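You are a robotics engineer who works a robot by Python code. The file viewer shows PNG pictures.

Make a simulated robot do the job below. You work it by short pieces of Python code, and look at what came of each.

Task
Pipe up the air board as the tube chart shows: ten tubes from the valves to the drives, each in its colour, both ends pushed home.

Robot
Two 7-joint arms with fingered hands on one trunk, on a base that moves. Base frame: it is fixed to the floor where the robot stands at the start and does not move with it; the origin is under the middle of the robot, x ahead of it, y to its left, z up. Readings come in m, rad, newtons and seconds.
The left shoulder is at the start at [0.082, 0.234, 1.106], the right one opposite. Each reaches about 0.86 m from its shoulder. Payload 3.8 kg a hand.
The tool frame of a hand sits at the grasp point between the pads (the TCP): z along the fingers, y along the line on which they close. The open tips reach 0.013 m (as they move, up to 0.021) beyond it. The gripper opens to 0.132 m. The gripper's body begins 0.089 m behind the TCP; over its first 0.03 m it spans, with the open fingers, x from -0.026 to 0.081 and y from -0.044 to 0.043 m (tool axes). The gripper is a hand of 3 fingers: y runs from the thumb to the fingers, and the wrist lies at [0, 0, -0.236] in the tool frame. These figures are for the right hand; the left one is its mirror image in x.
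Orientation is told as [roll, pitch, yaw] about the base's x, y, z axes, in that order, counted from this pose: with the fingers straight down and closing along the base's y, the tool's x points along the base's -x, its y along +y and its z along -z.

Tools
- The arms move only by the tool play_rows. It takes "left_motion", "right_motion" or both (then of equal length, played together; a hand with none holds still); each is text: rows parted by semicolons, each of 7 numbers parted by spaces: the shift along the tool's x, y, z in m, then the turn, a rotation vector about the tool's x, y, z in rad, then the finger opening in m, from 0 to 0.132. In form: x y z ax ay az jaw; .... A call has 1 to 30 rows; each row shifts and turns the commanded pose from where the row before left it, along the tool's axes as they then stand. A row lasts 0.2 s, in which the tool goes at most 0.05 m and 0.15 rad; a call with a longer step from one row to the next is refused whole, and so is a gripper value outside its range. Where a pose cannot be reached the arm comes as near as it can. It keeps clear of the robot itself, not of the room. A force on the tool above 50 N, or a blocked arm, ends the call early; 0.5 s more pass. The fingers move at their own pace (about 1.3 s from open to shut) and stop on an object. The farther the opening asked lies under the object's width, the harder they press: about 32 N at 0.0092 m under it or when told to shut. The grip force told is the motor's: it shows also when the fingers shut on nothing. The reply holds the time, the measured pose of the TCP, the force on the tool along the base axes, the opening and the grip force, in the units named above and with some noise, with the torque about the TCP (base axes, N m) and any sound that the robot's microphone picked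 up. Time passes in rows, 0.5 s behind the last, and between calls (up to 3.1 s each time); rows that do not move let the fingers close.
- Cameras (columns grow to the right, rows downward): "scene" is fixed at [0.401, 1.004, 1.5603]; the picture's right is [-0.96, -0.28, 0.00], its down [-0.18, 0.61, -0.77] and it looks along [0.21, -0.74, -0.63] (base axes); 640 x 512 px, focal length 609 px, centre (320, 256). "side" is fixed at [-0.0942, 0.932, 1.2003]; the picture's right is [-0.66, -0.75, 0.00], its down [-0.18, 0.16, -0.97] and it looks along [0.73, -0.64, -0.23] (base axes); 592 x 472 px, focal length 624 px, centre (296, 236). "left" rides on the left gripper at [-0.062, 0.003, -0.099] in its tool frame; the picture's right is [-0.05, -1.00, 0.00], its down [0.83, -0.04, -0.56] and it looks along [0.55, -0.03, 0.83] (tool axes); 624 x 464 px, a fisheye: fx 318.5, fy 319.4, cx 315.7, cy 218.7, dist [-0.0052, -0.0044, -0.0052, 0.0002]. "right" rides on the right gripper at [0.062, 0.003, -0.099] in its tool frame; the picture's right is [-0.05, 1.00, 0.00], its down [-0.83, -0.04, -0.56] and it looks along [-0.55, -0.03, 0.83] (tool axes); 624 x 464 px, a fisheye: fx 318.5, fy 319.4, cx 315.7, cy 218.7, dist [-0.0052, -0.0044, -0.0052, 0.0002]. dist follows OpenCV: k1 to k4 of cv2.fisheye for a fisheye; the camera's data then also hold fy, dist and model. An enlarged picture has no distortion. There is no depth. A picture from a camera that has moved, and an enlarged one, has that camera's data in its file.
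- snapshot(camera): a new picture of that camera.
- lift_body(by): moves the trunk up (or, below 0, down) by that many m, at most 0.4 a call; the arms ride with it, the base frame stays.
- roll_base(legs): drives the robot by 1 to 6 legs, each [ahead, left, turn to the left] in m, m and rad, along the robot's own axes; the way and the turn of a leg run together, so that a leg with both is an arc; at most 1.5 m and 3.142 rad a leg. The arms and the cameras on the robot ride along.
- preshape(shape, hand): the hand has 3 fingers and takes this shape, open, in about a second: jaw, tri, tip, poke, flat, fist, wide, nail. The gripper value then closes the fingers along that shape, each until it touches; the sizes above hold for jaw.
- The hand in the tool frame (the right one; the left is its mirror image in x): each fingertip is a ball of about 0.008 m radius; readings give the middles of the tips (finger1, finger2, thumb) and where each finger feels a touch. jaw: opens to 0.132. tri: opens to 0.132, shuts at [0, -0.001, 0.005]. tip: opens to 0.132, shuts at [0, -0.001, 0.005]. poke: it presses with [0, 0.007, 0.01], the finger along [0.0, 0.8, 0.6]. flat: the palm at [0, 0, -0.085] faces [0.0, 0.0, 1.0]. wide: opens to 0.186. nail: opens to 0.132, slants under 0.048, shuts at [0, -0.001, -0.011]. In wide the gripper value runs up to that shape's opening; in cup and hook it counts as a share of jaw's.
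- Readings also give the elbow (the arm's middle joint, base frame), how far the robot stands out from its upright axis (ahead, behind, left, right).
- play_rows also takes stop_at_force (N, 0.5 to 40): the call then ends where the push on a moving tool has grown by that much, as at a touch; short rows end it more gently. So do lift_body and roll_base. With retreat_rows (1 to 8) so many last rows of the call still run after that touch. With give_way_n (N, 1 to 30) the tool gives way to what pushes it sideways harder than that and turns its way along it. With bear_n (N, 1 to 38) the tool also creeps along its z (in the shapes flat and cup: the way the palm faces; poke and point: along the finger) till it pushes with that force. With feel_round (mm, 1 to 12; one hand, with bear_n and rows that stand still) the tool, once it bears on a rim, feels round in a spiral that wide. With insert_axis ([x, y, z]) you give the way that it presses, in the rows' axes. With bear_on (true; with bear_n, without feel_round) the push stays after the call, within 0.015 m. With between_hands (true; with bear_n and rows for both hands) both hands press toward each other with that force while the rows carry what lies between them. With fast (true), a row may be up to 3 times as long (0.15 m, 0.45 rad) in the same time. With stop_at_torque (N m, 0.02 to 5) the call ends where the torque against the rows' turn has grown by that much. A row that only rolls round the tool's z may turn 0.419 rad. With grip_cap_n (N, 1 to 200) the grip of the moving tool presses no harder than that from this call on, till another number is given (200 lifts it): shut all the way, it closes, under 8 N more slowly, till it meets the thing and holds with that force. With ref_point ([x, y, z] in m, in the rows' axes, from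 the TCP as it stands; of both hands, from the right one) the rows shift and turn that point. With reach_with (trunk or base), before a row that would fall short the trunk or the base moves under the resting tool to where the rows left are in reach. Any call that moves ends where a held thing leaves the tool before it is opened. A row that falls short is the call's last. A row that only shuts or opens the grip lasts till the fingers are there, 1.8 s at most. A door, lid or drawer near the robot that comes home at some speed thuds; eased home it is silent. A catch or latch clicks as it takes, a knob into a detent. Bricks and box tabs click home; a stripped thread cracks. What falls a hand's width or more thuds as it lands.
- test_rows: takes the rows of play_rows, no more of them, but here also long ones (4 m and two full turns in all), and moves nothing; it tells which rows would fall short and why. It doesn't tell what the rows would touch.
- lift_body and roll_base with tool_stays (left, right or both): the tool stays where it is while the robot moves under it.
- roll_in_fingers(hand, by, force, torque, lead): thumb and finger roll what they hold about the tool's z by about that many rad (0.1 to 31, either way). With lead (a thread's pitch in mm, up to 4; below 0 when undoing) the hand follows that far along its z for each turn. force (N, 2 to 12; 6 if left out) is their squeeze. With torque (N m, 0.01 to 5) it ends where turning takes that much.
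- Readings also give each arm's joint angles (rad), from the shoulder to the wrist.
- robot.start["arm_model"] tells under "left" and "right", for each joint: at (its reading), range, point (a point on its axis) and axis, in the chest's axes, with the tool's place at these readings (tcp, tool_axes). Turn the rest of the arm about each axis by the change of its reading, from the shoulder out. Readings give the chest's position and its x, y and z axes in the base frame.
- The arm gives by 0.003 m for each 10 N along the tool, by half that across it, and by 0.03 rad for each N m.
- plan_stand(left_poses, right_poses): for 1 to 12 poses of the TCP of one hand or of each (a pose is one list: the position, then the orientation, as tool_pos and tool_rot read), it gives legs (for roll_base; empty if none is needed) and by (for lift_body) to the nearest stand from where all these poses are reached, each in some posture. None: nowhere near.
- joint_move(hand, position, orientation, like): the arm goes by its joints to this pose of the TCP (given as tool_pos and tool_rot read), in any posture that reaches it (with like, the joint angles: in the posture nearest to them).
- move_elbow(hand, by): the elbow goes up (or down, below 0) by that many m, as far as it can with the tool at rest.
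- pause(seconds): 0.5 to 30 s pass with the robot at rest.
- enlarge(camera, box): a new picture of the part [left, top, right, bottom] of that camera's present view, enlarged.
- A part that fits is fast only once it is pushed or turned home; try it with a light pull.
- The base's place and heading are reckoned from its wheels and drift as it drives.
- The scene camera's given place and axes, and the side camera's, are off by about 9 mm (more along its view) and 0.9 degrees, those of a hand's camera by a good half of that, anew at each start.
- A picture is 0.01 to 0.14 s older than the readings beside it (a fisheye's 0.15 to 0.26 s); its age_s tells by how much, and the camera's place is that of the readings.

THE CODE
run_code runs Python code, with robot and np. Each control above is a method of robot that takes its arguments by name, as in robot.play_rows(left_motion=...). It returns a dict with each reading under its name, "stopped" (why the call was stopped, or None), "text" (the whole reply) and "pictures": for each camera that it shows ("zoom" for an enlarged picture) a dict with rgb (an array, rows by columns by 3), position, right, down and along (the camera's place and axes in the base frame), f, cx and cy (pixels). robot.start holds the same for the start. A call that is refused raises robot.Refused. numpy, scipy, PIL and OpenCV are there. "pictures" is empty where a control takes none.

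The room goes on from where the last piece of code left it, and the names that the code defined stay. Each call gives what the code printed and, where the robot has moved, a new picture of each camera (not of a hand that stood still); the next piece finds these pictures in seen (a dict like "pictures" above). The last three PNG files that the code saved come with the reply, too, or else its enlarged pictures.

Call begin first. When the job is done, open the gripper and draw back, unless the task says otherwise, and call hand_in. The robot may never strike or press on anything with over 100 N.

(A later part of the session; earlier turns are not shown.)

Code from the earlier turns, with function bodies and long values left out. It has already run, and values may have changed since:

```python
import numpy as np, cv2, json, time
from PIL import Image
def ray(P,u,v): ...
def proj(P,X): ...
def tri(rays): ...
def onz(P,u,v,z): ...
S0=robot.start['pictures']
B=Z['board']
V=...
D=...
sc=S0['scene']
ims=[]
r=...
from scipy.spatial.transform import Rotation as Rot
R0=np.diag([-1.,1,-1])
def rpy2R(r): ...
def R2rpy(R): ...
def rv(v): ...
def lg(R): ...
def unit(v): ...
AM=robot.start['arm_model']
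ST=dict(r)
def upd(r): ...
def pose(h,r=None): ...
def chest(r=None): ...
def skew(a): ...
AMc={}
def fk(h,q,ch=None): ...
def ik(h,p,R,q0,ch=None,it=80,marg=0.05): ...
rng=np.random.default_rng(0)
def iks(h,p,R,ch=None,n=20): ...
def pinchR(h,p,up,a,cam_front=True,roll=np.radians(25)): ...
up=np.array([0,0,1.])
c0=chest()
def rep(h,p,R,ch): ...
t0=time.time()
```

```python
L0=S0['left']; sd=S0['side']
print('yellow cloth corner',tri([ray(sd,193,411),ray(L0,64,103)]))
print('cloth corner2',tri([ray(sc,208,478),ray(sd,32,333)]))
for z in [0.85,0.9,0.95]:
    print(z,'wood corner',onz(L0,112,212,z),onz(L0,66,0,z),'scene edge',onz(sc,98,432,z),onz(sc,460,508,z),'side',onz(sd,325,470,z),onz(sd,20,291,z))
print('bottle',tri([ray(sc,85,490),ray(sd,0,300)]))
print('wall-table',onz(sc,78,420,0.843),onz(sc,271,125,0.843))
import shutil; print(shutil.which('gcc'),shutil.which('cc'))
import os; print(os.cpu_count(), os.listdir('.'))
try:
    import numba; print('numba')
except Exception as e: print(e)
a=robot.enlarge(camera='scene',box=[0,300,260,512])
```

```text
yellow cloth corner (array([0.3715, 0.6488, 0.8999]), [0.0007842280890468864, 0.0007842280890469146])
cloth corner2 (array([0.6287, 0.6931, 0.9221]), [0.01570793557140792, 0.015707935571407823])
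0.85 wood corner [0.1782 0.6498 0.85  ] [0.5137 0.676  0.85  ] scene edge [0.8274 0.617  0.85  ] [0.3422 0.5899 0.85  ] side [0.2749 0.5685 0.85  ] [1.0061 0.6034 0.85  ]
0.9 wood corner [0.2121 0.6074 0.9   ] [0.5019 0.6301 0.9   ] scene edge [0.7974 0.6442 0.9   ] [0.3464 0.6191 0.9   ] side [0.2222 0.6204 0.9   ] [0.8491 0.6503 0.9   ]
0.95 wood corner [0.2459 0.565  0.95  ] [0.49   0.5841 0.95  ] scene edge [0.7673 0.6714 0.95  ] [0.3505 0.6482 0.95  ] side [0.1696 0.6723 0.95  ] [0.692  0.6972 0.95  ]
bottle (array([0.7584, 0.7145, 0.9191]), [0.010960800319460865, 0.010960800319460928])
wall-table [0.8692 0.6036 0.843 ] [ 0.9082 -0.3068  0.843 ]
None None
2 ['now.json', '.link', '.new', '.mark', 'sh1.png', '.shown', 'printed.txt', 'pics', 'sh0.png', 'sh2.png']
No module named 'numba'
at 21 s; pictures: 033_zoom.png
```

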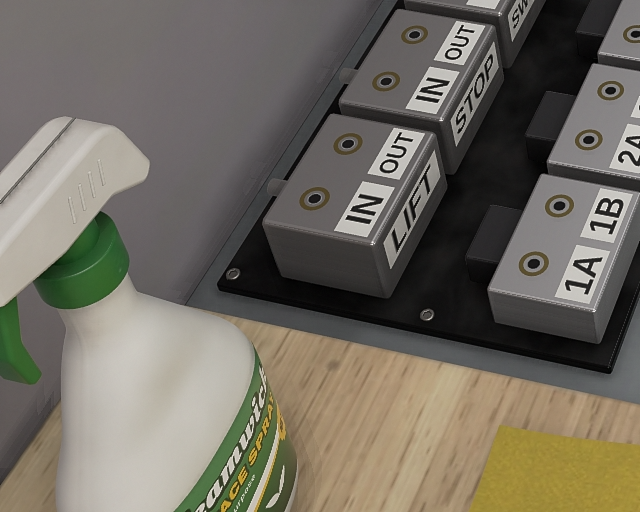

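```python
def rowsto(p0,Ra,way,jaw,vs=0.03,ws=0.13):
    """way: list of (p,R[,jaw]); returns list of rows"""
    rows=[];p=p0.copy();R=Ra.copy()
    for w in way:
        p1,R1=np.array(w[0],float),w[1]; j=w[2] if len(w)>2 else jaw
        d=p1-p; a=lg(R.T@R1)
        n=max(1,int(np.ceil(max(np.linalg.norm(d)/vs,np.linalg.norm(a)/ws))))
        for i in range(n):
            rows.append(list(R.T@(d/n))+list(a/n)+[j]); R=R@rv(a/n)
        p=p1
    return rows
def txt(rows): return '; '.join(' '.join(f'{x:.5f}' for x in r) for r in rows)
JAW={'left':0.012,'right':0.132}
def rd(t=0.5): return upd(robot.pause(seconds=t))
def play(h,rows,**kw):
    r=None
    for i in range(0,len(rows),30):
        r=upd(robot.play_rows(**{h+'_motion':txt(rows[i:i+30])},**kw))
        if r['stopped']: print('STOPPED',h,r['stopped']); break
    if 'sound' in r['text'] or 'heard' in r['text']:
        print([l for l in r['text'].split('\n') if 'sound' in l or 'heard' in l])
    return r
def err(h,p,R):
    pm,Rm=pose(h); return np.array(p)-pm,lg(R@Rm.T)
def go(h,way,jaw=None,vs=0.03,ws=0.13,fix=True,quiet=False,**kw):
    if jaw is not None: JAW[h]=jaw
    if isinstance(way,tuple): way=[way]
    p0,Ra=pose(h)
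    r=play(h,rowsto(p0,Ra,way,JAW[h],vs,ws),**kw)
    p,R=way[-1][:2]
    if r['stopped']: return r
    e,w=err(h,p,R)
    if fix and (0.0004<np.linalg.norm(e) or np.linalg.norm(w)>0.004) and np.linalg.norm(e)<0.006 and np.linalg.norm(w)<0.04:
        p0,Ra=pose(h); r=play(h,rowsto(p0,Ra,[(p,R)],JAW[h]),**kw); e,w=err(h,p,R)
    if not quiet or np.linalg.norm(e)>0.002: print(h,'at',pose(h)[0],'err mm',np.round(e*1e3,1),'deg',np.round(np.degrees(np.linalg.norm(w)),2),'F',ST[h+'_wrist_force'])
    return r
def test(h,way,jaw=None):
    if isinstance(way,tuple): way=[way]
    p0,Ra=pose(h)
    rows=rowsto(p0,Ra,way,JAW[h] if jaw is None else jaw,vs=1.0,ws=1.0)
    return robot.test_rows(**{h+'_motion':txt(rows)})['text']
def setjaw(h,w,**kw):
    JAW[h]=w; return play(h,[[0,0,0,0,0,0,w]],**kw)
r=upd(robot.roll_base(legs=[[0.084,0.2,0]]))
print(r['text'])
```

```text
t: 23.3
left_tool_pos: [0.4463, 0.5349, 1.1171]
left_tool_rot: [-0.001, 0.001, 0.003]
left_wrist_force: [0.2, -0.9, -0.3]
left_ft_torque: [0.02, -0.01, 0.01]
left_grip_width: 0.0126
left_grasp_force: 0.1
left_shape: jaw
left_fingertips: [[-0.0117, 0.0127, 0.0044], [0.0116, 0.0133, 0.0053], [-0.0001, -0.0147, 0.0045]]
left_joint angles: [2.129, 1.751, -0.993, 1.981, -1.0, 2.011, -0.681]
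left_elbow: [0.2621, 0.7231, 1.2137]
right_tool_pos: [0.385, 0.1869, 1.1758]
right_tool_rot: [0.001, 0.0, 0.003]
right_wrist_force: [0.3, 1.0, 0.7]
right_ft_torque: [0.01, -0.03, 0.02]
right_grip_width: 0.1319
right_grasp_force: 0.0
right_shape: jaw
right_fingertips: [[0.0114, 0.0741, 0.0051], [-0.0121, 0.0737, 0.0053], [0.0005, -0.074, 0.0043]]
right_joint angles: [2.403, 0.723, -0.826, 1.791, 2.22, -2.011, 0.307]
right_elbow: [0.4416, -0.0711, 1.2685]
trunk travel left (down, up): [-0.394, 0.088]
robot x, y, heading: [0.08, 0.1966, 0.001]
stands out: [0.453, 0.28, 0.593, 0.334]
chest position: [0.1169, 0.1991, 1.0941]
chest axes: [[0.909, 0.0022, -0.4167], [-0.0026, 1.0, -0.0002], [0.4167, 0.0012, 0.909]]
at 23 s; pictures: scene, right, left, side
```

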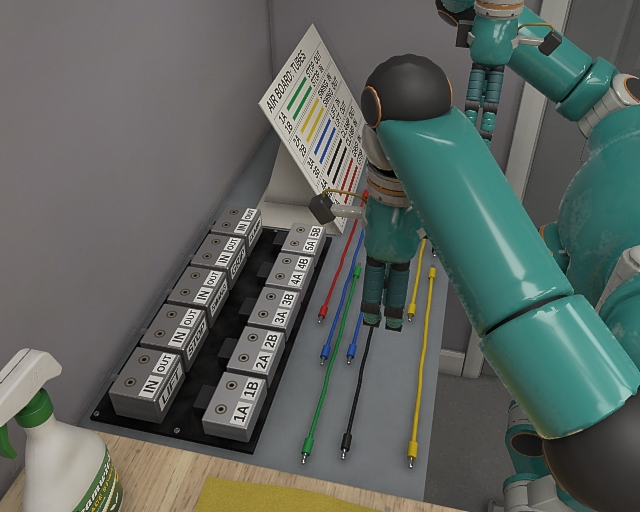

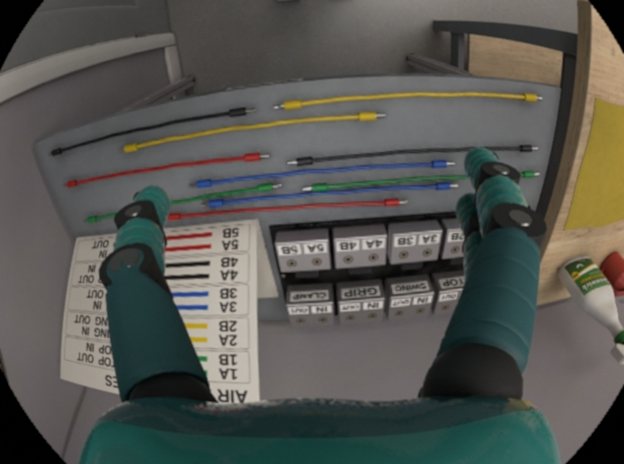

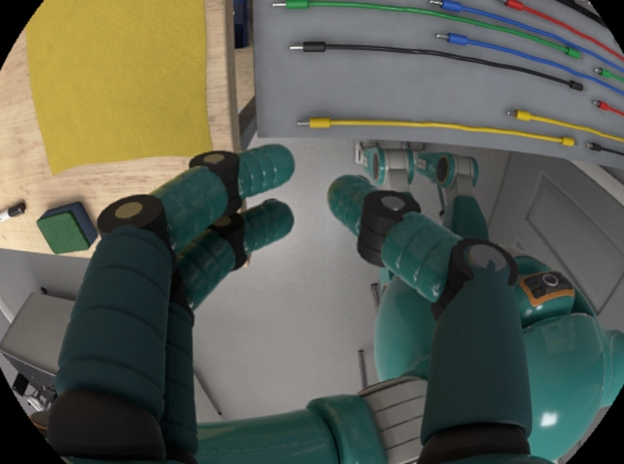

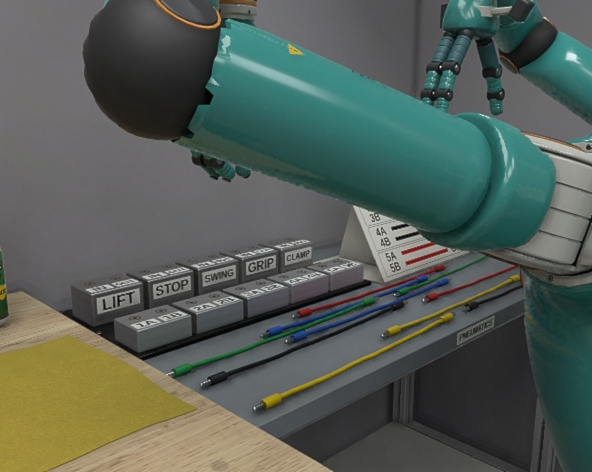

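```python
def lookR(h,zdir,camside):
    """tool z along zdir; camera side of the hand toward camside"""
    z=unit(zdir); c=np.array(camside,float); c=unit(c-z*(c@z))
    x=c if h=='right' else -c
    return np.array([x,np.cross(z,x),z]).T
R=lookR('left',(0.75,0,-0.66),(1,0,1))
print(test('left',(np.array([0.68,0.42,1.05]),R),0.13))
r=go('left',(np.array([0.68,0.42,1.05]),R),jaw=0.13)
print(r['text'])
```

```text
every row is in reach
left fingertips at the last pose, as now bent (base frame): [[0.691, 0.433, 1.057], [0.675, 0.433, 1.039], [0.682, 0.405, 1.048]]
left at [0.6791 0.4201 1.0505] err mm [ 0.9 -0.1 -0.5] deg 0.45 F [0.3, -0.2, -0.8]
t: 26.1
left_tool_pos: [0.6791, 0.4201, 1.0505]
left_tool_rot: [0.001, -0.853, 0.006]
left_wrist_force: [0.3, -0.2, -0.8]
left_ft_torque: [0.0, 0.0, -0.01]
left_grip_width: 0.1283
left_grasp_force: 0.2
left_shape: jaw
left_fingertips: [[-0.0114, 0.0729, 0.0046], [0.0127, 0.0732, 0.0053], [0.0001, -0.0743, 0.0038]]
left_joint angles: [1.887, 1.407, -1.096, 2.117, -2.082, 1.353, -0.339]
left_elbow: [0.3627, 0.6811, 1.1659]
right_tool_pos: [0.3849, 0.1869, 1.1759]
right_tool_rot: [0.001, 0.0, 0.001]
right_wrist_force: [-0.6, 0.9, 0.1]
right_ft_torque: [0.03, 0.0, 0.0]
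right_grip_width: 0.1319
right_grasp_force: 0.1
right_shape: jaw
right_fingertips: [[0.0114, 0.0741, 0.0051], [-0.0121, 0.0737, 0.0053], [0.0005, -0.074, 0.0043]]
right_joint angles: [2.4, 0.724, -0.827, 1.794, 2.218, -2.007, 0.305]
right_elbow: [0.4413, -0.072, 1.2708]
left joints allow a turn about the tool's z of: [2.793, -3.84]
trunk travel left (down, up): [-0.394, 0.088]
robot x, y, heading: [0.08, 0.1967, 0.001]
stands out: [0.623, 0.28, 0.543, 0.334]
chest position: [0.1152, 0.1995, 1.0941]
chest axes: [[0.91, 0.0023, -0.4145], [-0.0025, 1.0, 0.0], [0.4145, 0.0011, 0.91]]
at 26 s; pictures: scene, left, side
```

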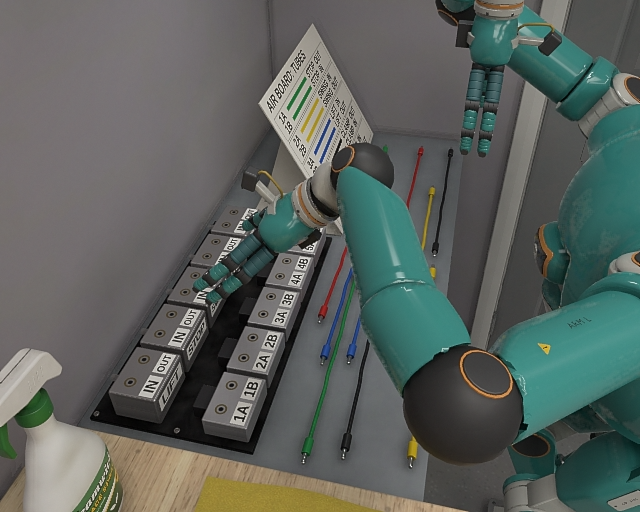

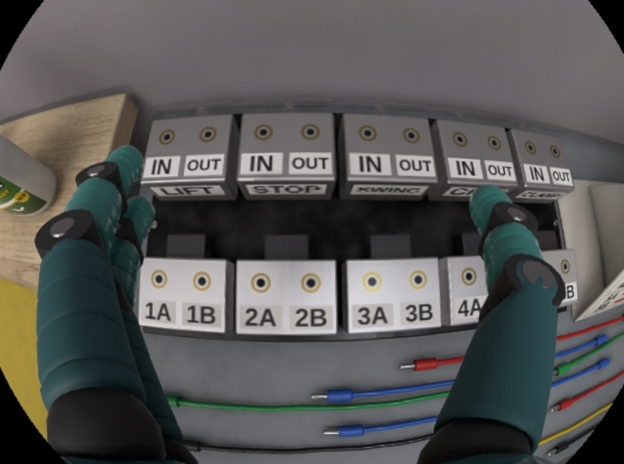

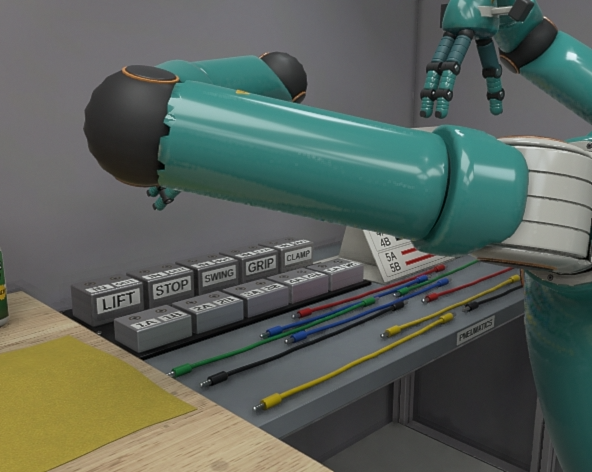

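```python
r=robot.enlarge(camera='left',box=[230,230,350,320])
print(r.keys()); P=r['pictures']['zoom']; print({a:b for a,b in P.items() if a!='rgb'},P['rgb'].shape)
print({a:b for a,b in seen['left'].items() if a!='rgb'})
print(r['text'])
r=robot.enlarge(camera='left',box=[420,100,580,220])
P=r['pictures']['zoom']; print({a:b for a,b in P.items() if a!='rgb'},P['rgb'].shape)
t0=time.time()
r=robot.snapshot(camera='left'); print(r.keys()); print({a:b for a,b in r['pictures']['left'].items() if a!='rgb'}); print(time.time()-t0)
t0=time.time()
r=robot.enlarge(camera='scene',box=[200,360,280,440]); print(time.time()-t0)
```

```text
dict_keys(['stopped', 'text', '4.92 times; it has an f, cx and cy of its own', 'pictures'])
{'position': array([0.6466, 0.423 , 1.1635]), 'right': array([ 0.0395, -0.9985,  0.0401]), 'down': array([-0.9646, -0.0486, -0.2592]), 'along': array([ 0.2608, -0.0284, -0.965 ]), 'f': 1567.5, 'cx': 448.1, 'cy': 19.8, 'age_s': 0.244} (624, 624, 3)
{'position': array([0.6466, 0.423 , 1.1635]), 'right': array([ 0.0395, -0.9985,  0.0401]), 'down': array([-0.9646, -0.0486, -0.2592]), 'along': array([ 0.2608, -0.0284, -0.965 ]), 'f': 318.5, 'cx': 315.7, 'cy': 218.7, 'fy': 319.4, 'dist': array([-0.0052, -0.0044, -0.0052,  0.0002]), 'model': 'fisheye', 'age_s': 0.244}
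4.92 times; it has an f, cx and cy of its own
{'position': array([0.6466, 0.423 , 1.1635]), 'right': array([ 0.0395, -0.9985,  0.0401]), 'down': array([-0.9646, -0.0486, -0.2592]), 'along': array([ 0.2608, -0.0284, -0.965 ]), 'f': 729.0, 'cx': -248.0, 'cy': 505.1, 'age_s': 0.244} (624, 624, 3)
dict_keys(['stopped', 'text', 'taken', 'pictures'])
{'position': array([0.6466, 0.423 , 1.1635]), 'right': array([ 0.0395, -0.9985,  0.0401]), 'down': array([-0.9646, -0.0486, -0.2592]), 'along': array([ 0.2608, -0.0284, -0.965 ]), 'f': 318.5, 'cx': 315.7, 'cy': 218.7, 'fy': 319.4, 'dist': array([-0.0052, -0.0044, -0.0052,  0.0002]), 'model': 'fisheye', 'age_s': 0.244}
1.143688440322876
0.6107568740844727
at 26 s; pictures: 040_zoom.png, 041_zoom.png, 043_zoom.png
```

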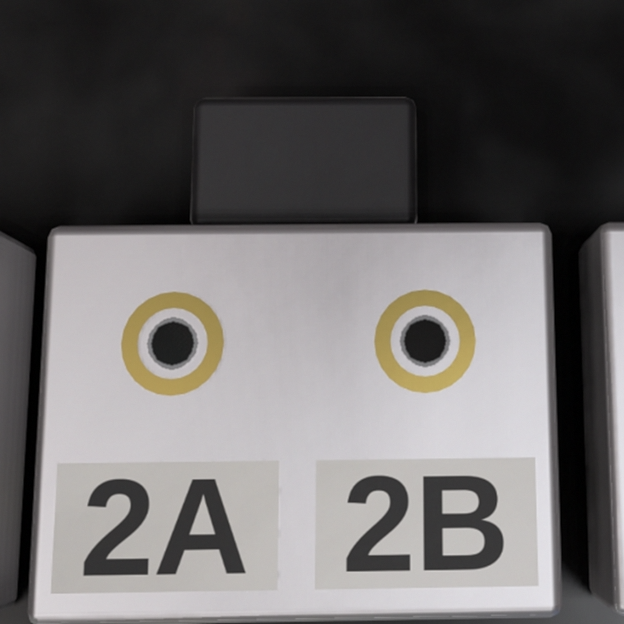

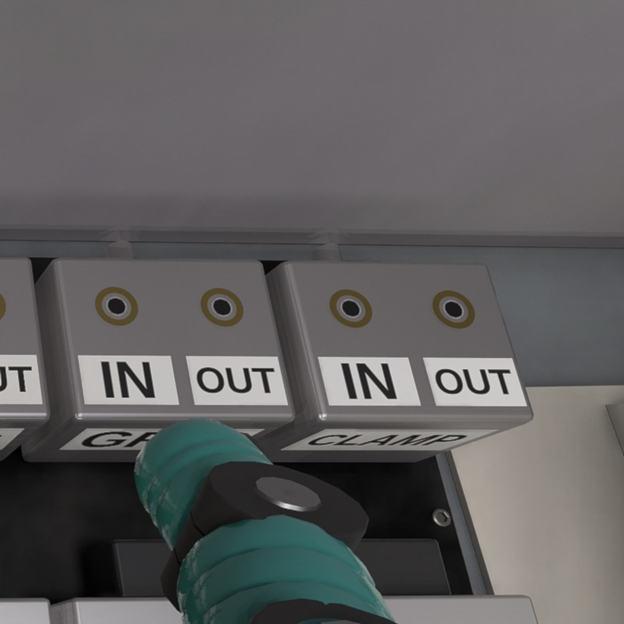

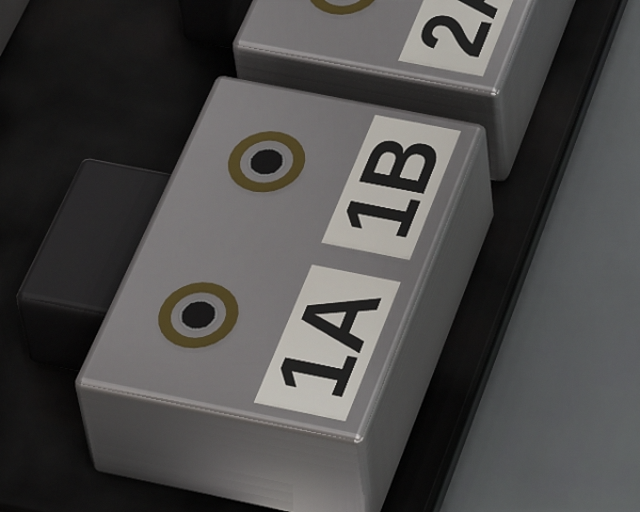

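```python
PORT={k:onz(B,*v,0.884) for k,v in V.items()}; PORT.update({k:onz(B,*v,0.905) for k,v in D.items()})
def meta(P): return {a:b for a,b in P.items() if a!='rgb'}
def snap(cam): return robot.snapshot(camera=cam)['pictures'][cam]
SIZE={'left':(624,464),'right':(624,464),'scene':(640,512),'side':(592,472)}
def zoom(cam,u,v,hw,hh=None):
    W,H=SIZE[cam]; hh=hh or hw
    b=[max(0,u-hw),max(0,v-hh),min(W,u+hw),min(H,v+hh)]
    return robot.enlarge(camera=cam,box=[int(round(x)) for x in b])['pictures']['zoom']
def rings(P):
    im=cv2.GaussianBlur(P['rgb'],(0,0),0.8).astype(float)
    yel=((im[...,0]+im[...,1])/2-im[...,2])/(im.sum(2)/3+20)
    m=((yel>0.17)&(im[...,0]>im[...,1]*0.95)).astype(np.uint8)
    cs,hi=cv2.findContours(m,cv2.RETR_CCOMP,cv2.CHAIN_APPROX_NONE); out=[]
    for c,hh in zip(cs,hi[0] if hi is not None else []):
        if hh[3]!=-1 or hh[2]==-1 or len(c)<40: continue
        (x,y),(a,b),ang=cv2.fitEllipse(c)
        A=cv2.contourArea(c)
        if abs(A/(np.pi*a*b/4)-1)>0.04: continue
        ci=cs[hh[2]]
        if len(ci)<20: continue
        (x2,y2),(a2,b2),_=cv2.fitEllipse(ci)
        if np.hypot(x-x2,y-y2)>2 : continue
        out.append(((x+x2)/2+0.5,(y+y2)/2+0.5,a,b))
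    return out
OBS=[]
def survey(cam,tag,names=None,F=None,store=None,corr=lambda P,c:P,gate=0.018):
    F=F or snap(cam); W,H=SIZE[cam]; got={}
    for n in (names or PORT):
        if n in got: continue
        u,v=proj(corr(F,cam),PORT[n])
        if not(15<u<W-15 and 15<v<H-15): continue
        P=zoom(cam,u,v,55); Pc=corr(P,cam)
        for x,y,a,b in rings(P):
            o,d=ray(Pc,x,y)
            ds={k:np.linalg.norm(np.cross(d,X-o)) for k,X in PORT.items()}
            k=min(ds,key=ds.get)
            if ds[k]<gate and k not in got: got[k]=(cam,tag,k,meta(P),x,y)
    (OBS if store is None else store).extend(got.values()); print(cam,tag,len(got),end='; ')
    return got
POSES=[]
def calpose(h,p,R,tag):
    go(h,(np.array(p),R),fix=False,quiet=True); rd(0.5); F=snap(h); POSES.append((h,dict(ST),meta(F))); survey(h,tag,F=F)
t0=time.time()
F=snap('left'); POSES.append(('left',dict(ST),meta(F))); survey('left','L0',F=F)
calpose('left',(0.70,0.30,1.0),lookR('left',(0.7,-0.3,-0.66),(1,0,1)),'L1')
calpose('left',(0.62,0.33,0.99),lookR('left',(0.9,-0.1,-0.3),(0,0.3,1)),'L2')
print(time.time()-t0)
```

```text
left L0 16; left L1 16; left at [0.6196 0.3264 0.992 ] err mm [ 0.4  3.6 -2. ] deg 0.84 F [-0.2, -0.2, -0.5]
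left L2 17; 56.244609355926514
at 32 s; pictures: scene, left, side, 091_zoom.png, 092_zoom.png, 093_zoom.png
```

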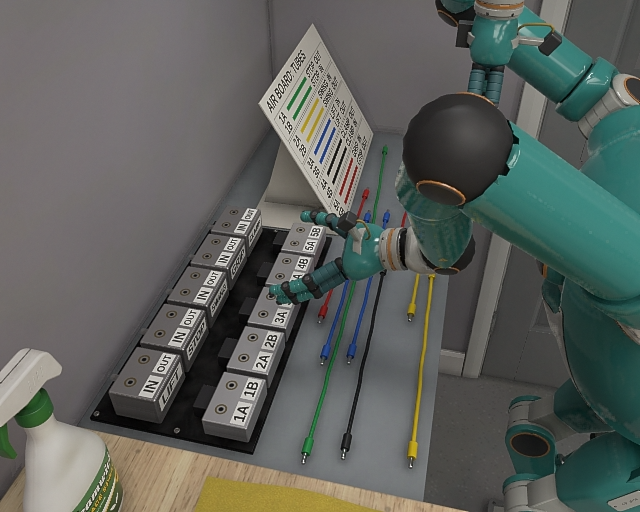

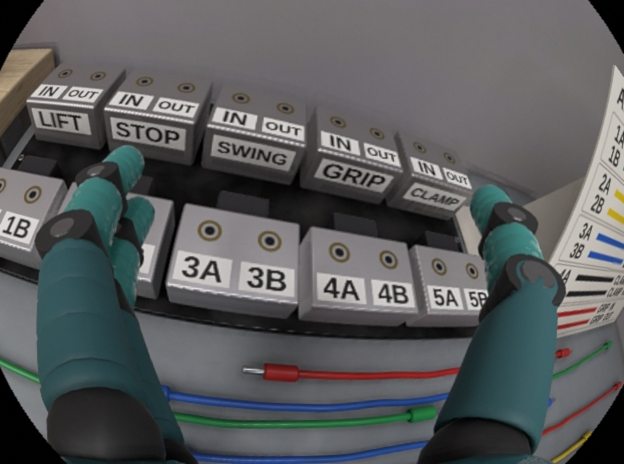

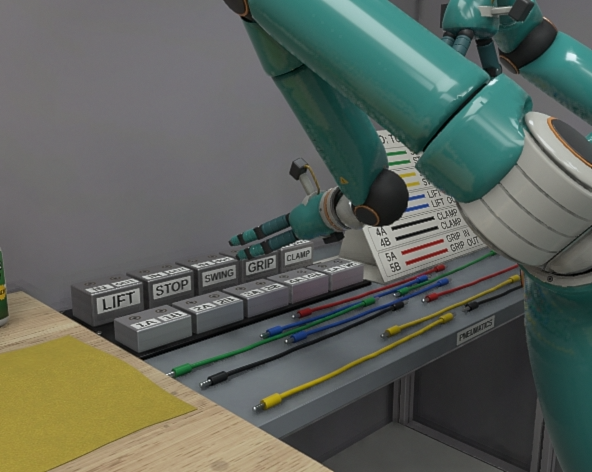

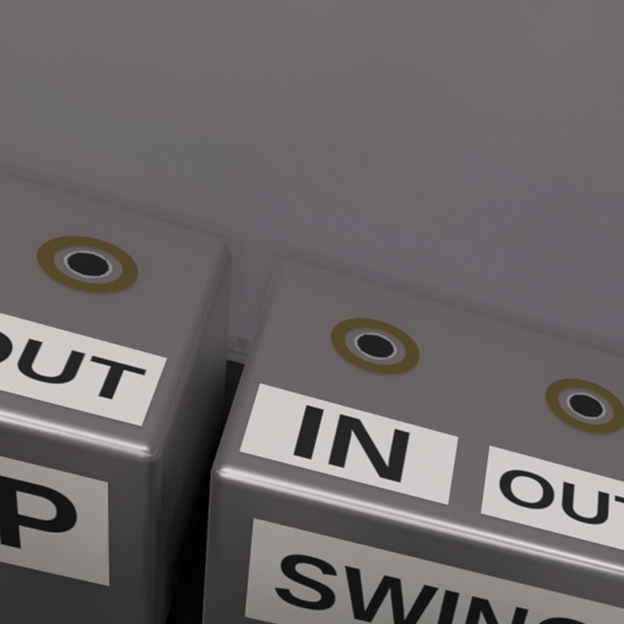

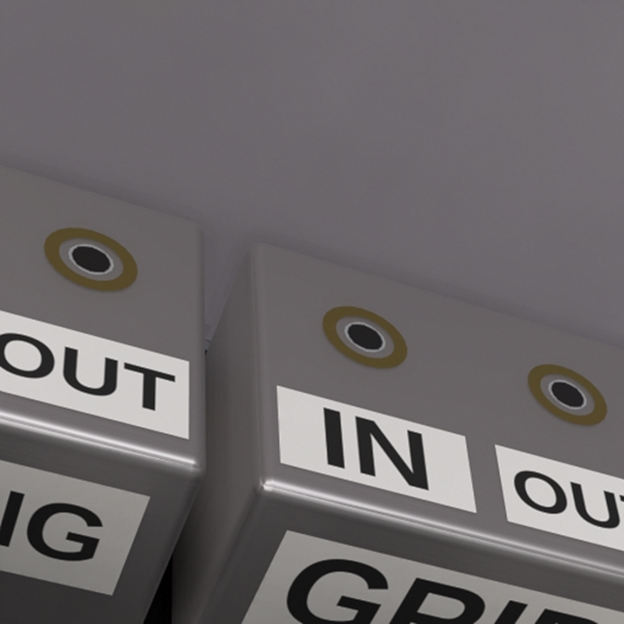

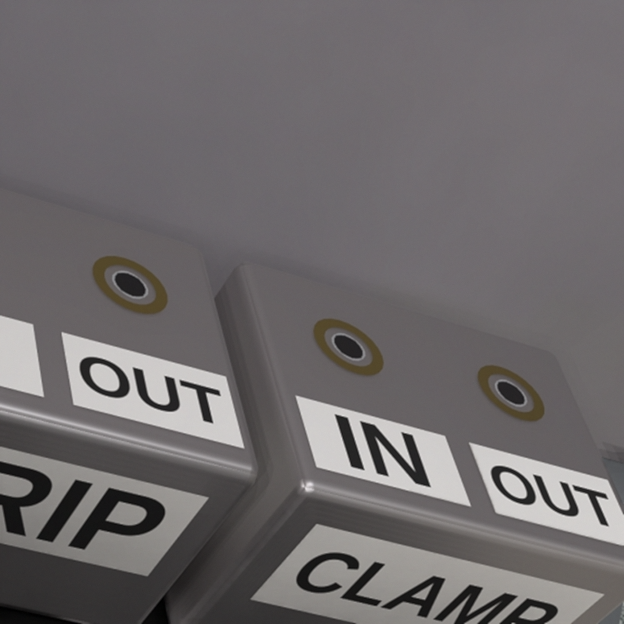

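```python
print(ST['left_joint angles'])
def fkb(h,Q,ch):
    m=AMc[h]; N=len(Q); t=np.tile(ch[0],(N,1)); R=np.tile(ch[1],(N,1,1)); pts=np.zeros((N,7,3)); axs=np.zeros((N,7,3))
    d=Q-m['at']; s=np.sin(d); c=1-np.cos(d)
    for i in range(7):
        p=R@m['pt'][i]+t; pts[:,i]=p; axs[:,i]=R@m['ax'][i]
        R=R@(np.eye(3)+s[:,i,None,None]*m['K'][i]+c[:,i,None,None]*m['K2'][i]); t=p-R@m['pt'][i]
    return R@m['tcp']+t,R@m['R'],pts,axs
def ikb(h,p,R,Q0=None,ch=None,it=40,N=120,marg=0.03):
    m=AMc[h]; ch=ch or chest()
    Q=rng.uniform(m['lo'],m['hi'],(N,7)) if Q0 is None else np.array(Q0,float).reshape(-1,7).copy()
    lo,hi=m['lo']+marg,m['hi']-marg
    for k in range(it):
        t,Rq,pts,axs=fkb(h,Q,ch)
        e=np.c_[p-t,0.25*Rot.from_matrix(R@Rq.transpose(0,2,1)).as_rotvec()]
        en=np.linalg.norm(e,axis=1)
        if en.max()<2e-4: break
        J=np.concatenate([np.cross(axs,t[:,None]-pts),0.25*axs],2).transpose(0,2,1)
        dq=(J.transpose(0,2,1)@np.linalg.solve(J@J.transpose(0,2,1)+2e-4*np.eye(6),e[...,None]))[...,0]
        bad=((Q<=lo+1e-6)&(dq<0))|((Q>=hi-1e-6)&(dq>0))
        J=J*(~bad)[:,None,:]
        dq=(J.transpose(0,2,1)@np.linalg.solve(J@J.transpose(0,2,1)+2e-4*np.eye(6),e[...,None]))[...,0]
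        s=np.maximum(np.abs(dq).max(1,keepdims=True)/0.5,1)
        Q=np.clip(Q+dq/s,lo,hi)
    return Q,en<5e-4
# room model (board yaw about 0.042)
def sdbox(X,c,hs,Rm=np.eye(3)):
    q=np.abs((X-c)@Rm)-hs
    return np.linalg.norm(np.maximum(q,0),axis=-1)+np.minimum(q.max(-1),0)
RB=rv([0,0,0.042])
ROOM={'table':(np.array([0.65,0.13,0.80]),np.array([0.245,0.5,0.043]),RB),
'wall':(np.array([1.38,0.33,1.0]),np.array([0.5,1.5,1.0]),RB),
'wall2':(np.array([0.6,-0.87,1.0]),np.array([1.0,0.5,1.0]),RB),
'valves':(np.array([0.665,0.352,0.86]),np.array([0.032,0.228,0.024]),RB),
'drives':(np.array([0.795,0.36,0.87]),np.array([0.035,0.228,0.035]),RB),
'wood':(np.array([0.53,1.02,0.7]),np.array([0.34,0.4,0.2]),RB),
'bottle':(np.array([0.76,0.76,1.03]),np.array([0.06,0.07,0.14]),RB),
'chart':(np.array([0.712,-0.125,0.975]),np.array([0.012,0.228,0.155]),RB@rv([0,0.5,0])),
'chartleg':(np.array([0.77,-0.125,0.92]),np.array([0.05,0.2,0.09]),RB)}
def sd(X,skip=()):
    D_=np.stack([sdbox(X,*b) if k not in skip else np.full(X.shape[:-1],9.) for k,b in ROOM.items()],-1)
    return D_.min(-1),D_.argmin(-1)
def handpts(h,jaw):
    cs=1 if h=='right' else -1; w=jaw/2
    L=[(0,0,-0.236,0.045),(0,0,-0.19,0.037),(0,0.012,-0.15,0.032),(0,-0.012,-0.15,0.032),(0,0.016,-0.115,0.03),(0,-0.016,-0.115,0.03),(cs*0.066,0.003,-0.112,0.024),(cs*0.055,0,-0.14,0.012),(cs*0.04,0,-0.125,0.012),(-cs*0.032,0,-0.135,0.02)]
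    for x,sy in[(0.012,1),(-0.012,1),(0,-1)]:
        L+=[(x,sy*(0.0085+w),0.005,0.008),(x,sy*(0.026+w*0.7),-0.013,0.011),(x,sy*(0.038+w*0.45),-0.043,0.013),(x,sy*(0.033+w*0.2),-0.07,0.013)]
    return np.array(L)
def spheres(h,Q,ch,jaw=0.03):
    t,R,pts,axs=fkb(h,Q,ch); H=handpts(h,jaw)
    X=[t[:,None]+np.einsum('nij,kj->nki',R,H[:,:3])]; r=list(H[:,3])
    for a,b,ra,rb in[(2,3,0.06,0.065),(3,5,0.065,0.042)]:
        for f in np.linspace(0,1,6): X.append((pts[:,a]*(1-f)+pts[:,b]*f)[:,None]); r.append(ra*(1-f)+rb*f)
    return np.concatenate(X,1),np.array(r),len(H)
def bodyclear(h,X,r,ch):
    # crude trunk capsule
    a=ch[0]+ch[1]@np.array([0,0,0.12]); b=ch[0]+ch[1]@np.array([0,0,-0.35])
    s=np.clip(((X-a)@(b-a))/((b-a)@(b-a)),0,1)
    return np.linalg.norm(X-(a+s[...,None]*(b-a)),axis=-1)-0.14-r
def armclear(h,Q,ch=None):
    ch=ch or chest(); X,r,nh=spheres(h,np.array(Q).reshape(-1,7),ch)
    d,_=sd(X[:,nh:]); 
    return np.minimum((d-r[nh:]).min(1),bodyclear(h,X[:,nh+3:],r[nh+3:],ch).min(1)+0.03)
def margin(h,Q): m=AMc[h]; return np.minimum(Q-m['lo'],m['hi']-Q).min(-1)
def best(h,p,R,ch=None,fam=None,N=150,near=None,show=False):
    Q,ok=ikb(h,np.array(p,float),R,ch=ch,N=N); Q=Q[ok]
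    if fam: Q=Q[np.sign(Q[:,5])==fam]
    if not len(Q): return None
    sc_=np.minimum(margin(h,Q),0.6)+6*np.minimum(armclear(h,Q,ch),0.05)
    if near is not None: sc_=sc_-0.1*np.abs(Q-near).sum(1)
    q=Q[np.argmax(sc_)]
    if show: print(h,np.round(q,2),'marg %.2f clear %.3f'%(margin(h,q),armclear(h,q,ch)[0]),'elbow',np.round(fk(h,q,ch)[2][3],2))
    return q
def jpath(h,q1,jaw=0.13):
    q0=np.array(ST[h+'_joint angles']); Q=q0+np.linspace(0,1,30)[:,None]*(q1-q0)
    X,r,nh=spheres(h,Q,chest(),jaw); d,w=sd(X); d=d-r; i=np.unravel_index(d.argmin(),d.shape)
    o='right' if h=='left' else 'left'
    Xo,ro,_=spheres(o,np.array([ST[o+'_joint angles']]),chest(),JAW[o])
    do=(np.linalg.norm(X[:,:,None]-Xo[0][None,None],axis=-1)-r[None,:,None]-ro).min()
    return round(d.min(),3),list(ROOM)[w[i]],int(i[0]),'other arm',round(do,3)
def jmove(h,p,R,q,minclear=0.03):
    c=jpath(h,q,JAW[h]); 
    if c[0]<minclear or c[-1]<0.02: print('NOT moved, path',c); return None
    r=upd(robot.joint_move(hand=h,position=[float(x) for x in p],orientation=[float(x) for x in R2rpy(R)],like=[float(x) for x in q]))
    print('jmove',c,'stopped',r['stopped'],r[h+'_joint angles'],'err',np.round(err(h,p,R)[0]*1e3,1)); return r
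t0=time.time()
for p,R in [((0.70,0.45,1.05),lookR('left',(0.3,0,-1),(1,0,0))),((0.70,0.36,1.03),lookR('left',(0.4,-0.5,-0.8),(0.5,-1,0))),((0.68,0.42,1.03),lookR('left',(0.4,0.3,-0.8),(0.3,1,0)))]:
    for f in (1,-1):
        q=best('left',p,R,fam=f,show=True)
print(time.time()-t0)
```

```text
[2.693, 0.915, -2.436, 2.482, -2.862, 1.354, 1.234]
left [ 2.32  1.24 -1.58  1.47 -1.37  1.46 -0.86] marg 0.55 clear 0.200 elbow [0.39 0.62 1.23]
left [ 2.49  1.22 -1.84  1.47  1.89 -1.34  2.26] marg 0.48 clear 0.200 elbow [0.38 0.61 1.26]
left [ 1.58  1.16 -0.62  1.65 -1.55  1.35 -1.91] marg 0.66 clear 0.121 elbow [0.4  0.65 1.09]
left [ 1.95  1.34 -1.22  1.67  1.86 -1.03  1.18] marg 0.85 clear 0.179 elbow [0.38 0.66 1.17]
left [ 2.52  1.1  -1.87  1.74 -1.61  1.44  0.88] marg 0.45 clear 0.205 elbow [0.4  0.58 1.27]
left [ 2.53  1.1  -1.89  1.74  1.54 -1.43 -2.26] marg 0.44 clear 0.204 elbow [0.4  0.58 1.28]
0.9664185047149658
at 32 s; pictures: none, as the robot has not moved
```

```python
def calj(h,p,R,tag,fam=None):
    q=best(h,p,R,fam=fam,near=np.array(ST[h+'_joint angles']))
    if jmove(h,p,R,q) is None: return
    rd(0.5); F=snap(h); POSES.append((h,dict(ST),meta(F))); survey(h,tag,F=F)
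    print(np.round(q,2))
go('left',(np.array([0.66,0.40,1.08]),lookR('left',(0.7,0,-0.7),(1,0,1))),fix=False)
calj('left',(0.70,0.45,1.05),lookR('left',(0.3,0,-1),(1,0,0)),'L3',1)
calj('left',(0.70,0.36,1.03),lookR('left',(0.4,-0.5,-0.8),(0.5,-1,0)),'L4',1)
calj('left',(0.68,0.42,1.03),lookR('left',(0.4,0.3,-0.8),(0.3,1,0)),'L5',1)
Image.fromarray(snap('left')['rgb']).save('a.png')
```

```text
left at [0.6606 0.4045 1.0787] err mm [-0.6 -4.5  1.3] deg 0.84 F [-0.1, -0.1, 1.1]
jmove (np.float64(0.119), 'wall', 29, 'other arm', np.float64(0.124)) stopped None [2.351, 1.243, -1.637, 1.473, -1.347, 1.424, -0.86] err [ 0.7  0.2 -0.7]
left L3 17; [ 2.34  1.24 -1.63  1.47 -1.35  1.43 -0.86]
jmove (np.float64(0.099), 'wall', 28, 'other arm', np.float64(0.211)) stopped None [2.227, 1.37, -1.593, 1.67, -1.122, 0.89, -2.028] err [-0.4 -0.5  0.4]
left L4 14; [ 2.25  1.37 -1.66  1.67 -1.09  0.85 -2.05]
jmove (np.float64(0.089), 'drives', 7, 'other arm', np.float64(0.144)) stopped None [2.367, 1.127, -1.667, 1.747, -1.698, 1.55, 0.873] err [ 1.2  0.5 -0.2]
left L5 14; [ 2.36  1.13 -1.63  1.75 -1.7   1.58  0.87]
at 43 s; pictures: scene, left, side, a.png
```

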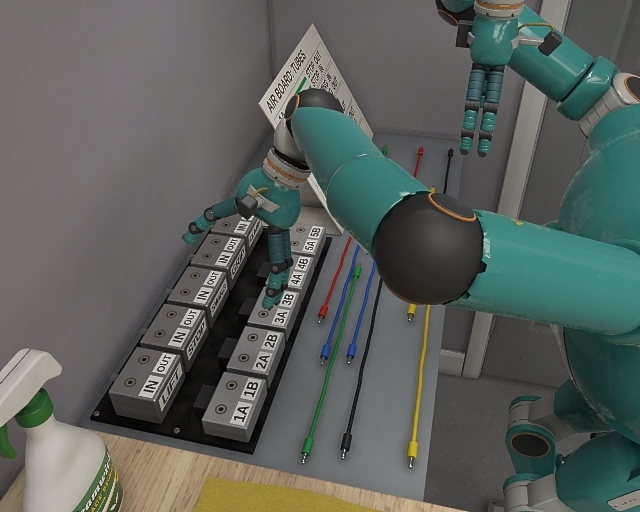

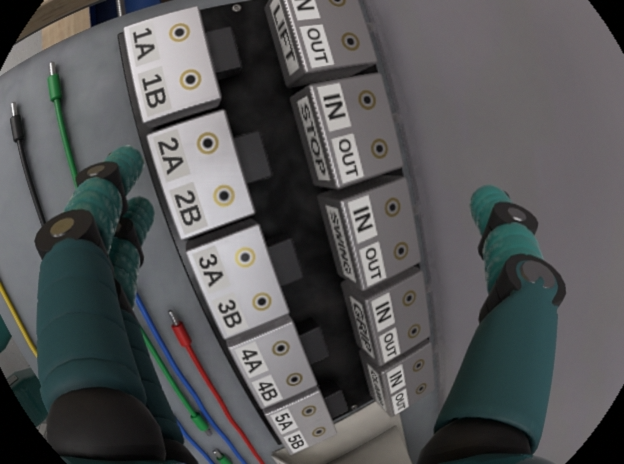

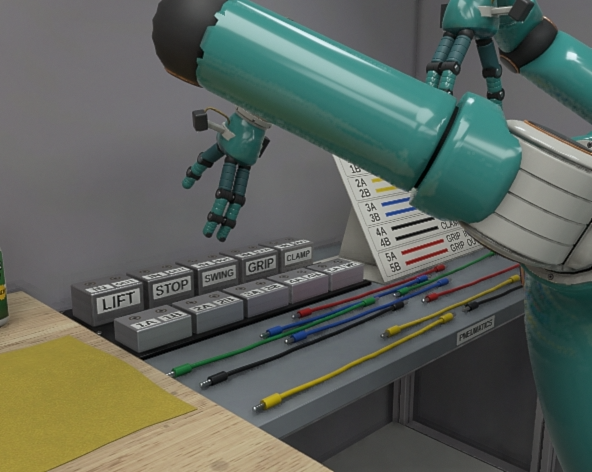

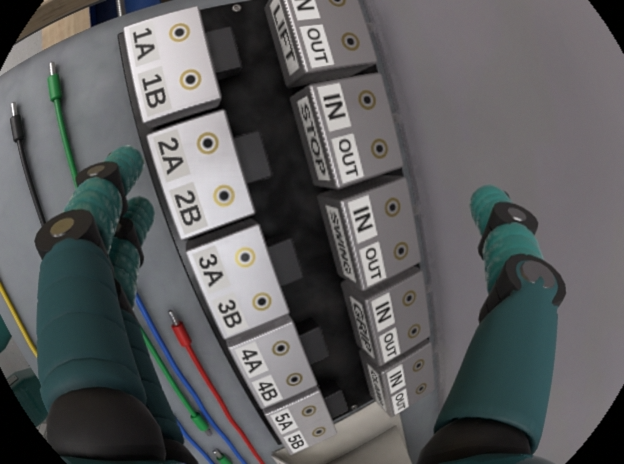

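```python
PARK={'left':(np.array([0.42,0.58,1.13]),lookR('left',(0.45,0,-0.9),(1,0,1))),'right':(np.array([0.40,-0.12,1.15]),lookR('right',(0.45,0,-0.9),(1,0,1)))}
q=best('left',*PARK['left'],fam=1,show=True); jmove('left',*PARK['left'],q)
survey('scene','S'); survey('side','D',gate=0.012)
for p,R in [((0.66,0.26,1.05),lookR('right',(0.7,0.1,-0.7),(1,0,1))),((0.68,0.33,1.03),lookR('right',(0.4,0.5,-0.8),(0.5,1,0))),((0.66,0.27,1.05),lookR('right',(0.5,0.1,-0.8),(0.2,-1,0))),((0.63,0.30,0.99),lookR('right',(0.8,0.3,-0.5),(0,0,1)))]:
    for f in (1,-1):
        q=best('right',p,R,fam=f,show=True)
        if q is not None: print(jpath('right',q))
```

```text
left [-0.75  1.69  1.98  2.18 -1.2   1.73 -0.84] marg 0.27 clear 0.184 elbow [0.13 0.75 1.18]
jmove (np.float64(0.054), 'wood', 15, 'other arm', np.float64(0.145)) stopped None [-0.759, 1.684, 1.983, 2.183, -1.201, 1.724, -0.85] err [-1.   1.   1.4]
scene S 20; side D 0; right [ 2.34  0.69 -1.46  1.76 -1.98  1.39  0.06] marg 0.62 clear 0.157 elbow [ 0.46 -0.06  1.24]
(np.float64(0.088), 'chart', 29, 'other arm', np.float64(0.048))
right [ 1.82  0.42 -0.76  1.75  0.65 -1.89  2.81] marg 0.11 clear 0.160 elbow [ 0.48 -0.02  1.07]
(np.float64(0.088), 'chart', 29, 'other arm', np.float64(0.199))
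right [ 2.16  0.65 -1.29  1.45 -1.64  1.04 -1.38] marg 0.81 clear 0.169 elbow [ 0.48 -0.06  1.18]
(np.float64(0.119), 'drives', 29, 'other arm', np.float64(0.109))
right [ 2.03  0.6  -1.09  1.44  1.36 -1.19  1.74] marg 0.82 clear 0.175 elbow [ 0.48 -0.06  1.14]
(np.float64(0.119), 'drives', 29, 'other arm', np.float64(0.182))
right [ 2.4   0.65 -1.49  1.54 -1.66  1.33  1.27] marg 0.57 clear 0.145 elbow [ 0.45 -0.04  1.25]
(np.float64(0.119), 'valves', 29, 'other arm', np.float64(0.044))
right [ 2.35  0.64 -1.42  1.54  1.44 -1.38 -1.88] marg 0.61 clear 0.148 elbow [ 0.46 -0.04  1.24]
(np.float64(0.119), 'valves', 29, 'other arm', np.float64(0.175))
right [ 2.46  0.61 -1.84  2.01 -2.43  1.15  0.41] marg 0.44 clear 0.128 elbow [ 0.45 -0.03  1.26]
(np.float64(0.058), 'valves', 27, 'other arm', np.float64(-0.003))
right [ 2.54  0.59 -1.93  2.01  0.73 -1.08 -2.65] marg 0.35 clear 0.122 elbow [ 0.44 -0.02  1.28]
(np.float64(0.081), 'valves', 26, 'other arm', np.float64(0.182))
at 49 s; pictures: scene, left, side, 177_zoom.png, 178_zoom.png, 179_zoom.png
```

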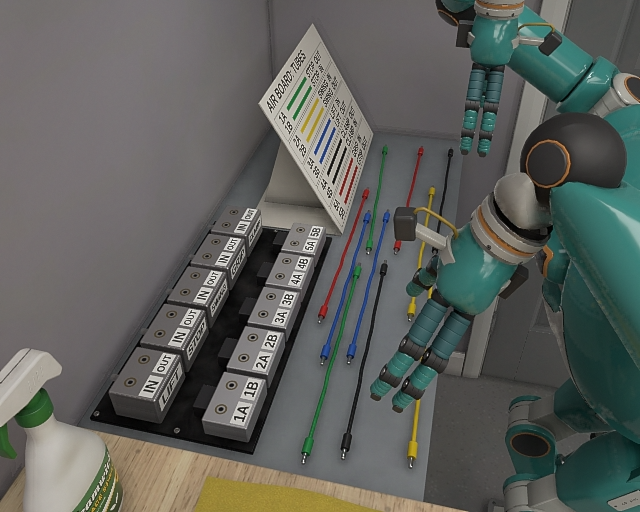

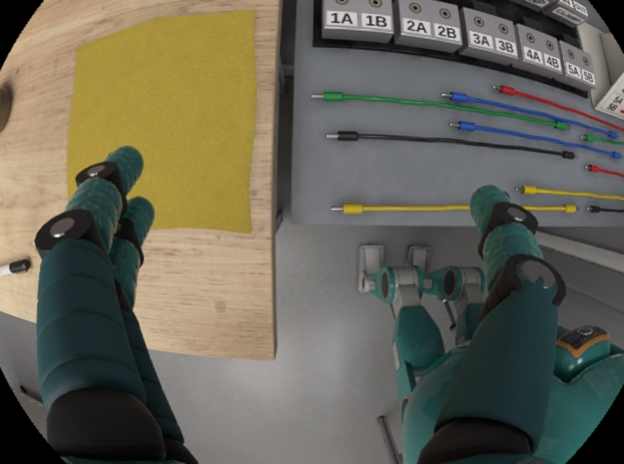

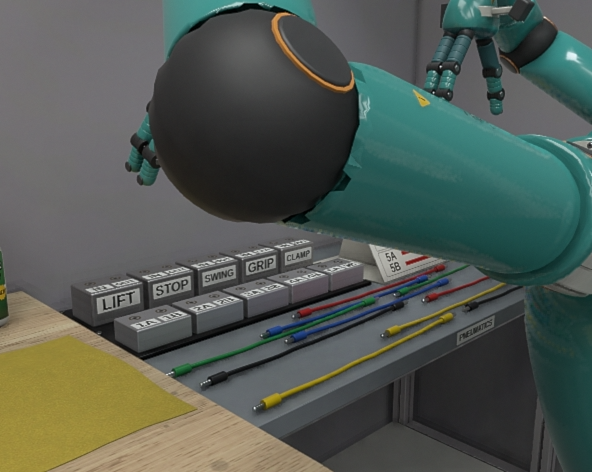

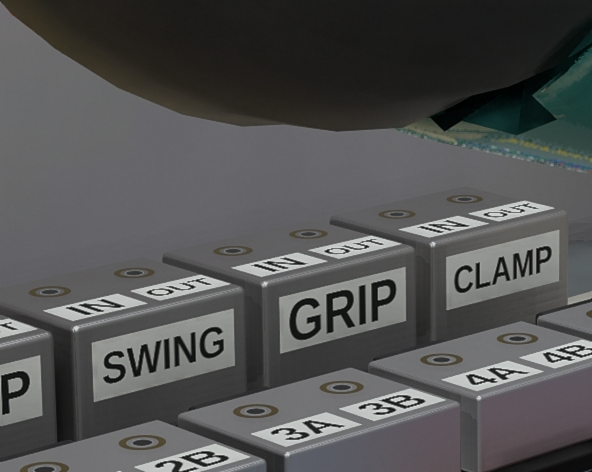

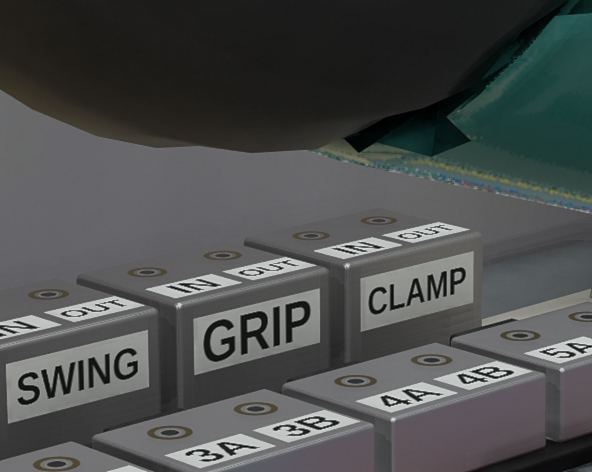

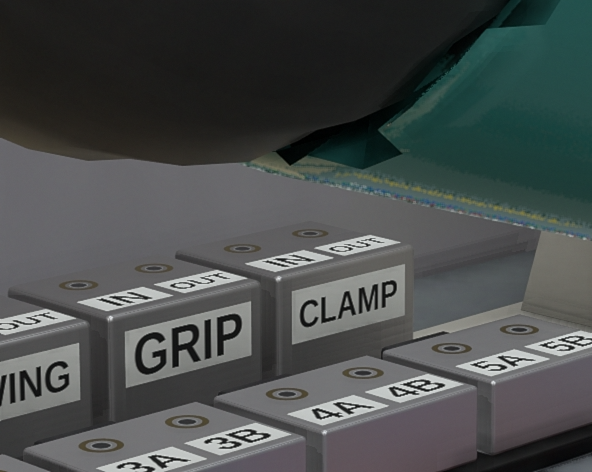

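```python
def best(h,p,R,ch=None,fam=None,N=150,near=None,show=False,wn=0.1):
    m=AMc[h]; lo=m['lo'].copy(); hi=m['hi'].copy(); lo[0]=0.3; hi[2]=0.6
    if fam==1: lo[5]=0
    if fam==-1: hi[5]=0
    Q,ok=ikb(h,np.array(p,float),R,Q0=rng.uniform(lo,hi,(N,7)),ch=ch); Q=Q[ok]
    Q=Q[(Q[:,0]>0.2)&(Q[:,2]<0.9)]
    if fam: Q=Q[np.sign(Q[:,5])==fam]
    if not len(Q):
        if show: print(h,'none')
        return None
    sc_=np.minimum(margin(h,Q),0.6)+6*np.minimum(armclear(h,Q,ch),0.05)
    if near is not None: sc_=sc_-wn*np.abs(Q-near).sum(1)
    q=Q[np.argmax(sc_)]
    if show: print(h,np.round(q,2),'marg %.2f clear %.3f'%(margin(h,q),armclear(h,q,ch)[0]),'elbow',np.round(fk(h,q,ch)[2][3],2))
    return q
rd(); F=snap('right'); POSES.append(('right',dict(ST),meta(F))); survey('right','R0',F=F)
calj('right',(0.66,0.27,1.05),lookR('right',(0.5,0.1,-0.8),(0.2,-1,0)),'R1',-1)
calj('right',(0.62,0.32,1.03),lookR('right',(0.15,0.2,-0.9),(-1,0,0)),'R2',-1)
calj('right',(0.68,0.33,1.03),lookR('right',(0.4,0.5,-0.8),(0.5,1,0)),'R3',-1)
calj('right',(0.66,0.33,1.0),lookR('right',(0.6,0.5,-0.55),(0,0.3,1)),'R4',-1)
Image.fromarray(snap('right')['rgb']).save('a.png')
```

```text
right R0 7; jmove (np.float64(0.118), 'valves', 29, 'other arm', np.float64(0.176)) stopped None [2.279, 0.628, -1.318, 1.539, 1.37, -1.457, -1.897] err [-0.9 -0.2  0.2]
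right R1 16; [ 2.32  0.64 -1.37  1.54  1.4  -1.42 -1.88]
jmove (np.float64(0.118), 'valves', 29, 'other arm', np.float64(0.201)) stopped None [2.342, 0.513, -1.401, 1.246, 1.845, -1.389, -0.295] err [-0.2  0.8  1.1]
right R2 17; [ 2.33  0.51 -1.39  1.25  1.83 -1.39 -0.29]
jmove (np.float64(0.104), 'valves', 15, 'other arm', np.float64(0.193)) stopped None [2.22, 0.668, -1.372, 1.45, 1.567, -0.99, 1.761] err [-0.1 -0.5  0.2]
right R3 15; [ 2.24  0.67 -1.42  1.45  1.59 -0.96  1.76]
jmove (np.float64(0.085), 'valves', 20, 'other arm', np.float64(0.231)) stopped None [1.873, 0.661, -1.122, 1.833, 0.801, -1.124, 2.33] err [ 0.6 -0.7  0.5]
right R4 15; [ 1.89  0.67 -1.14  1.83  0.81 -1.12  2.34]
at 62 s; pictures: scene, right, side, a.png
```

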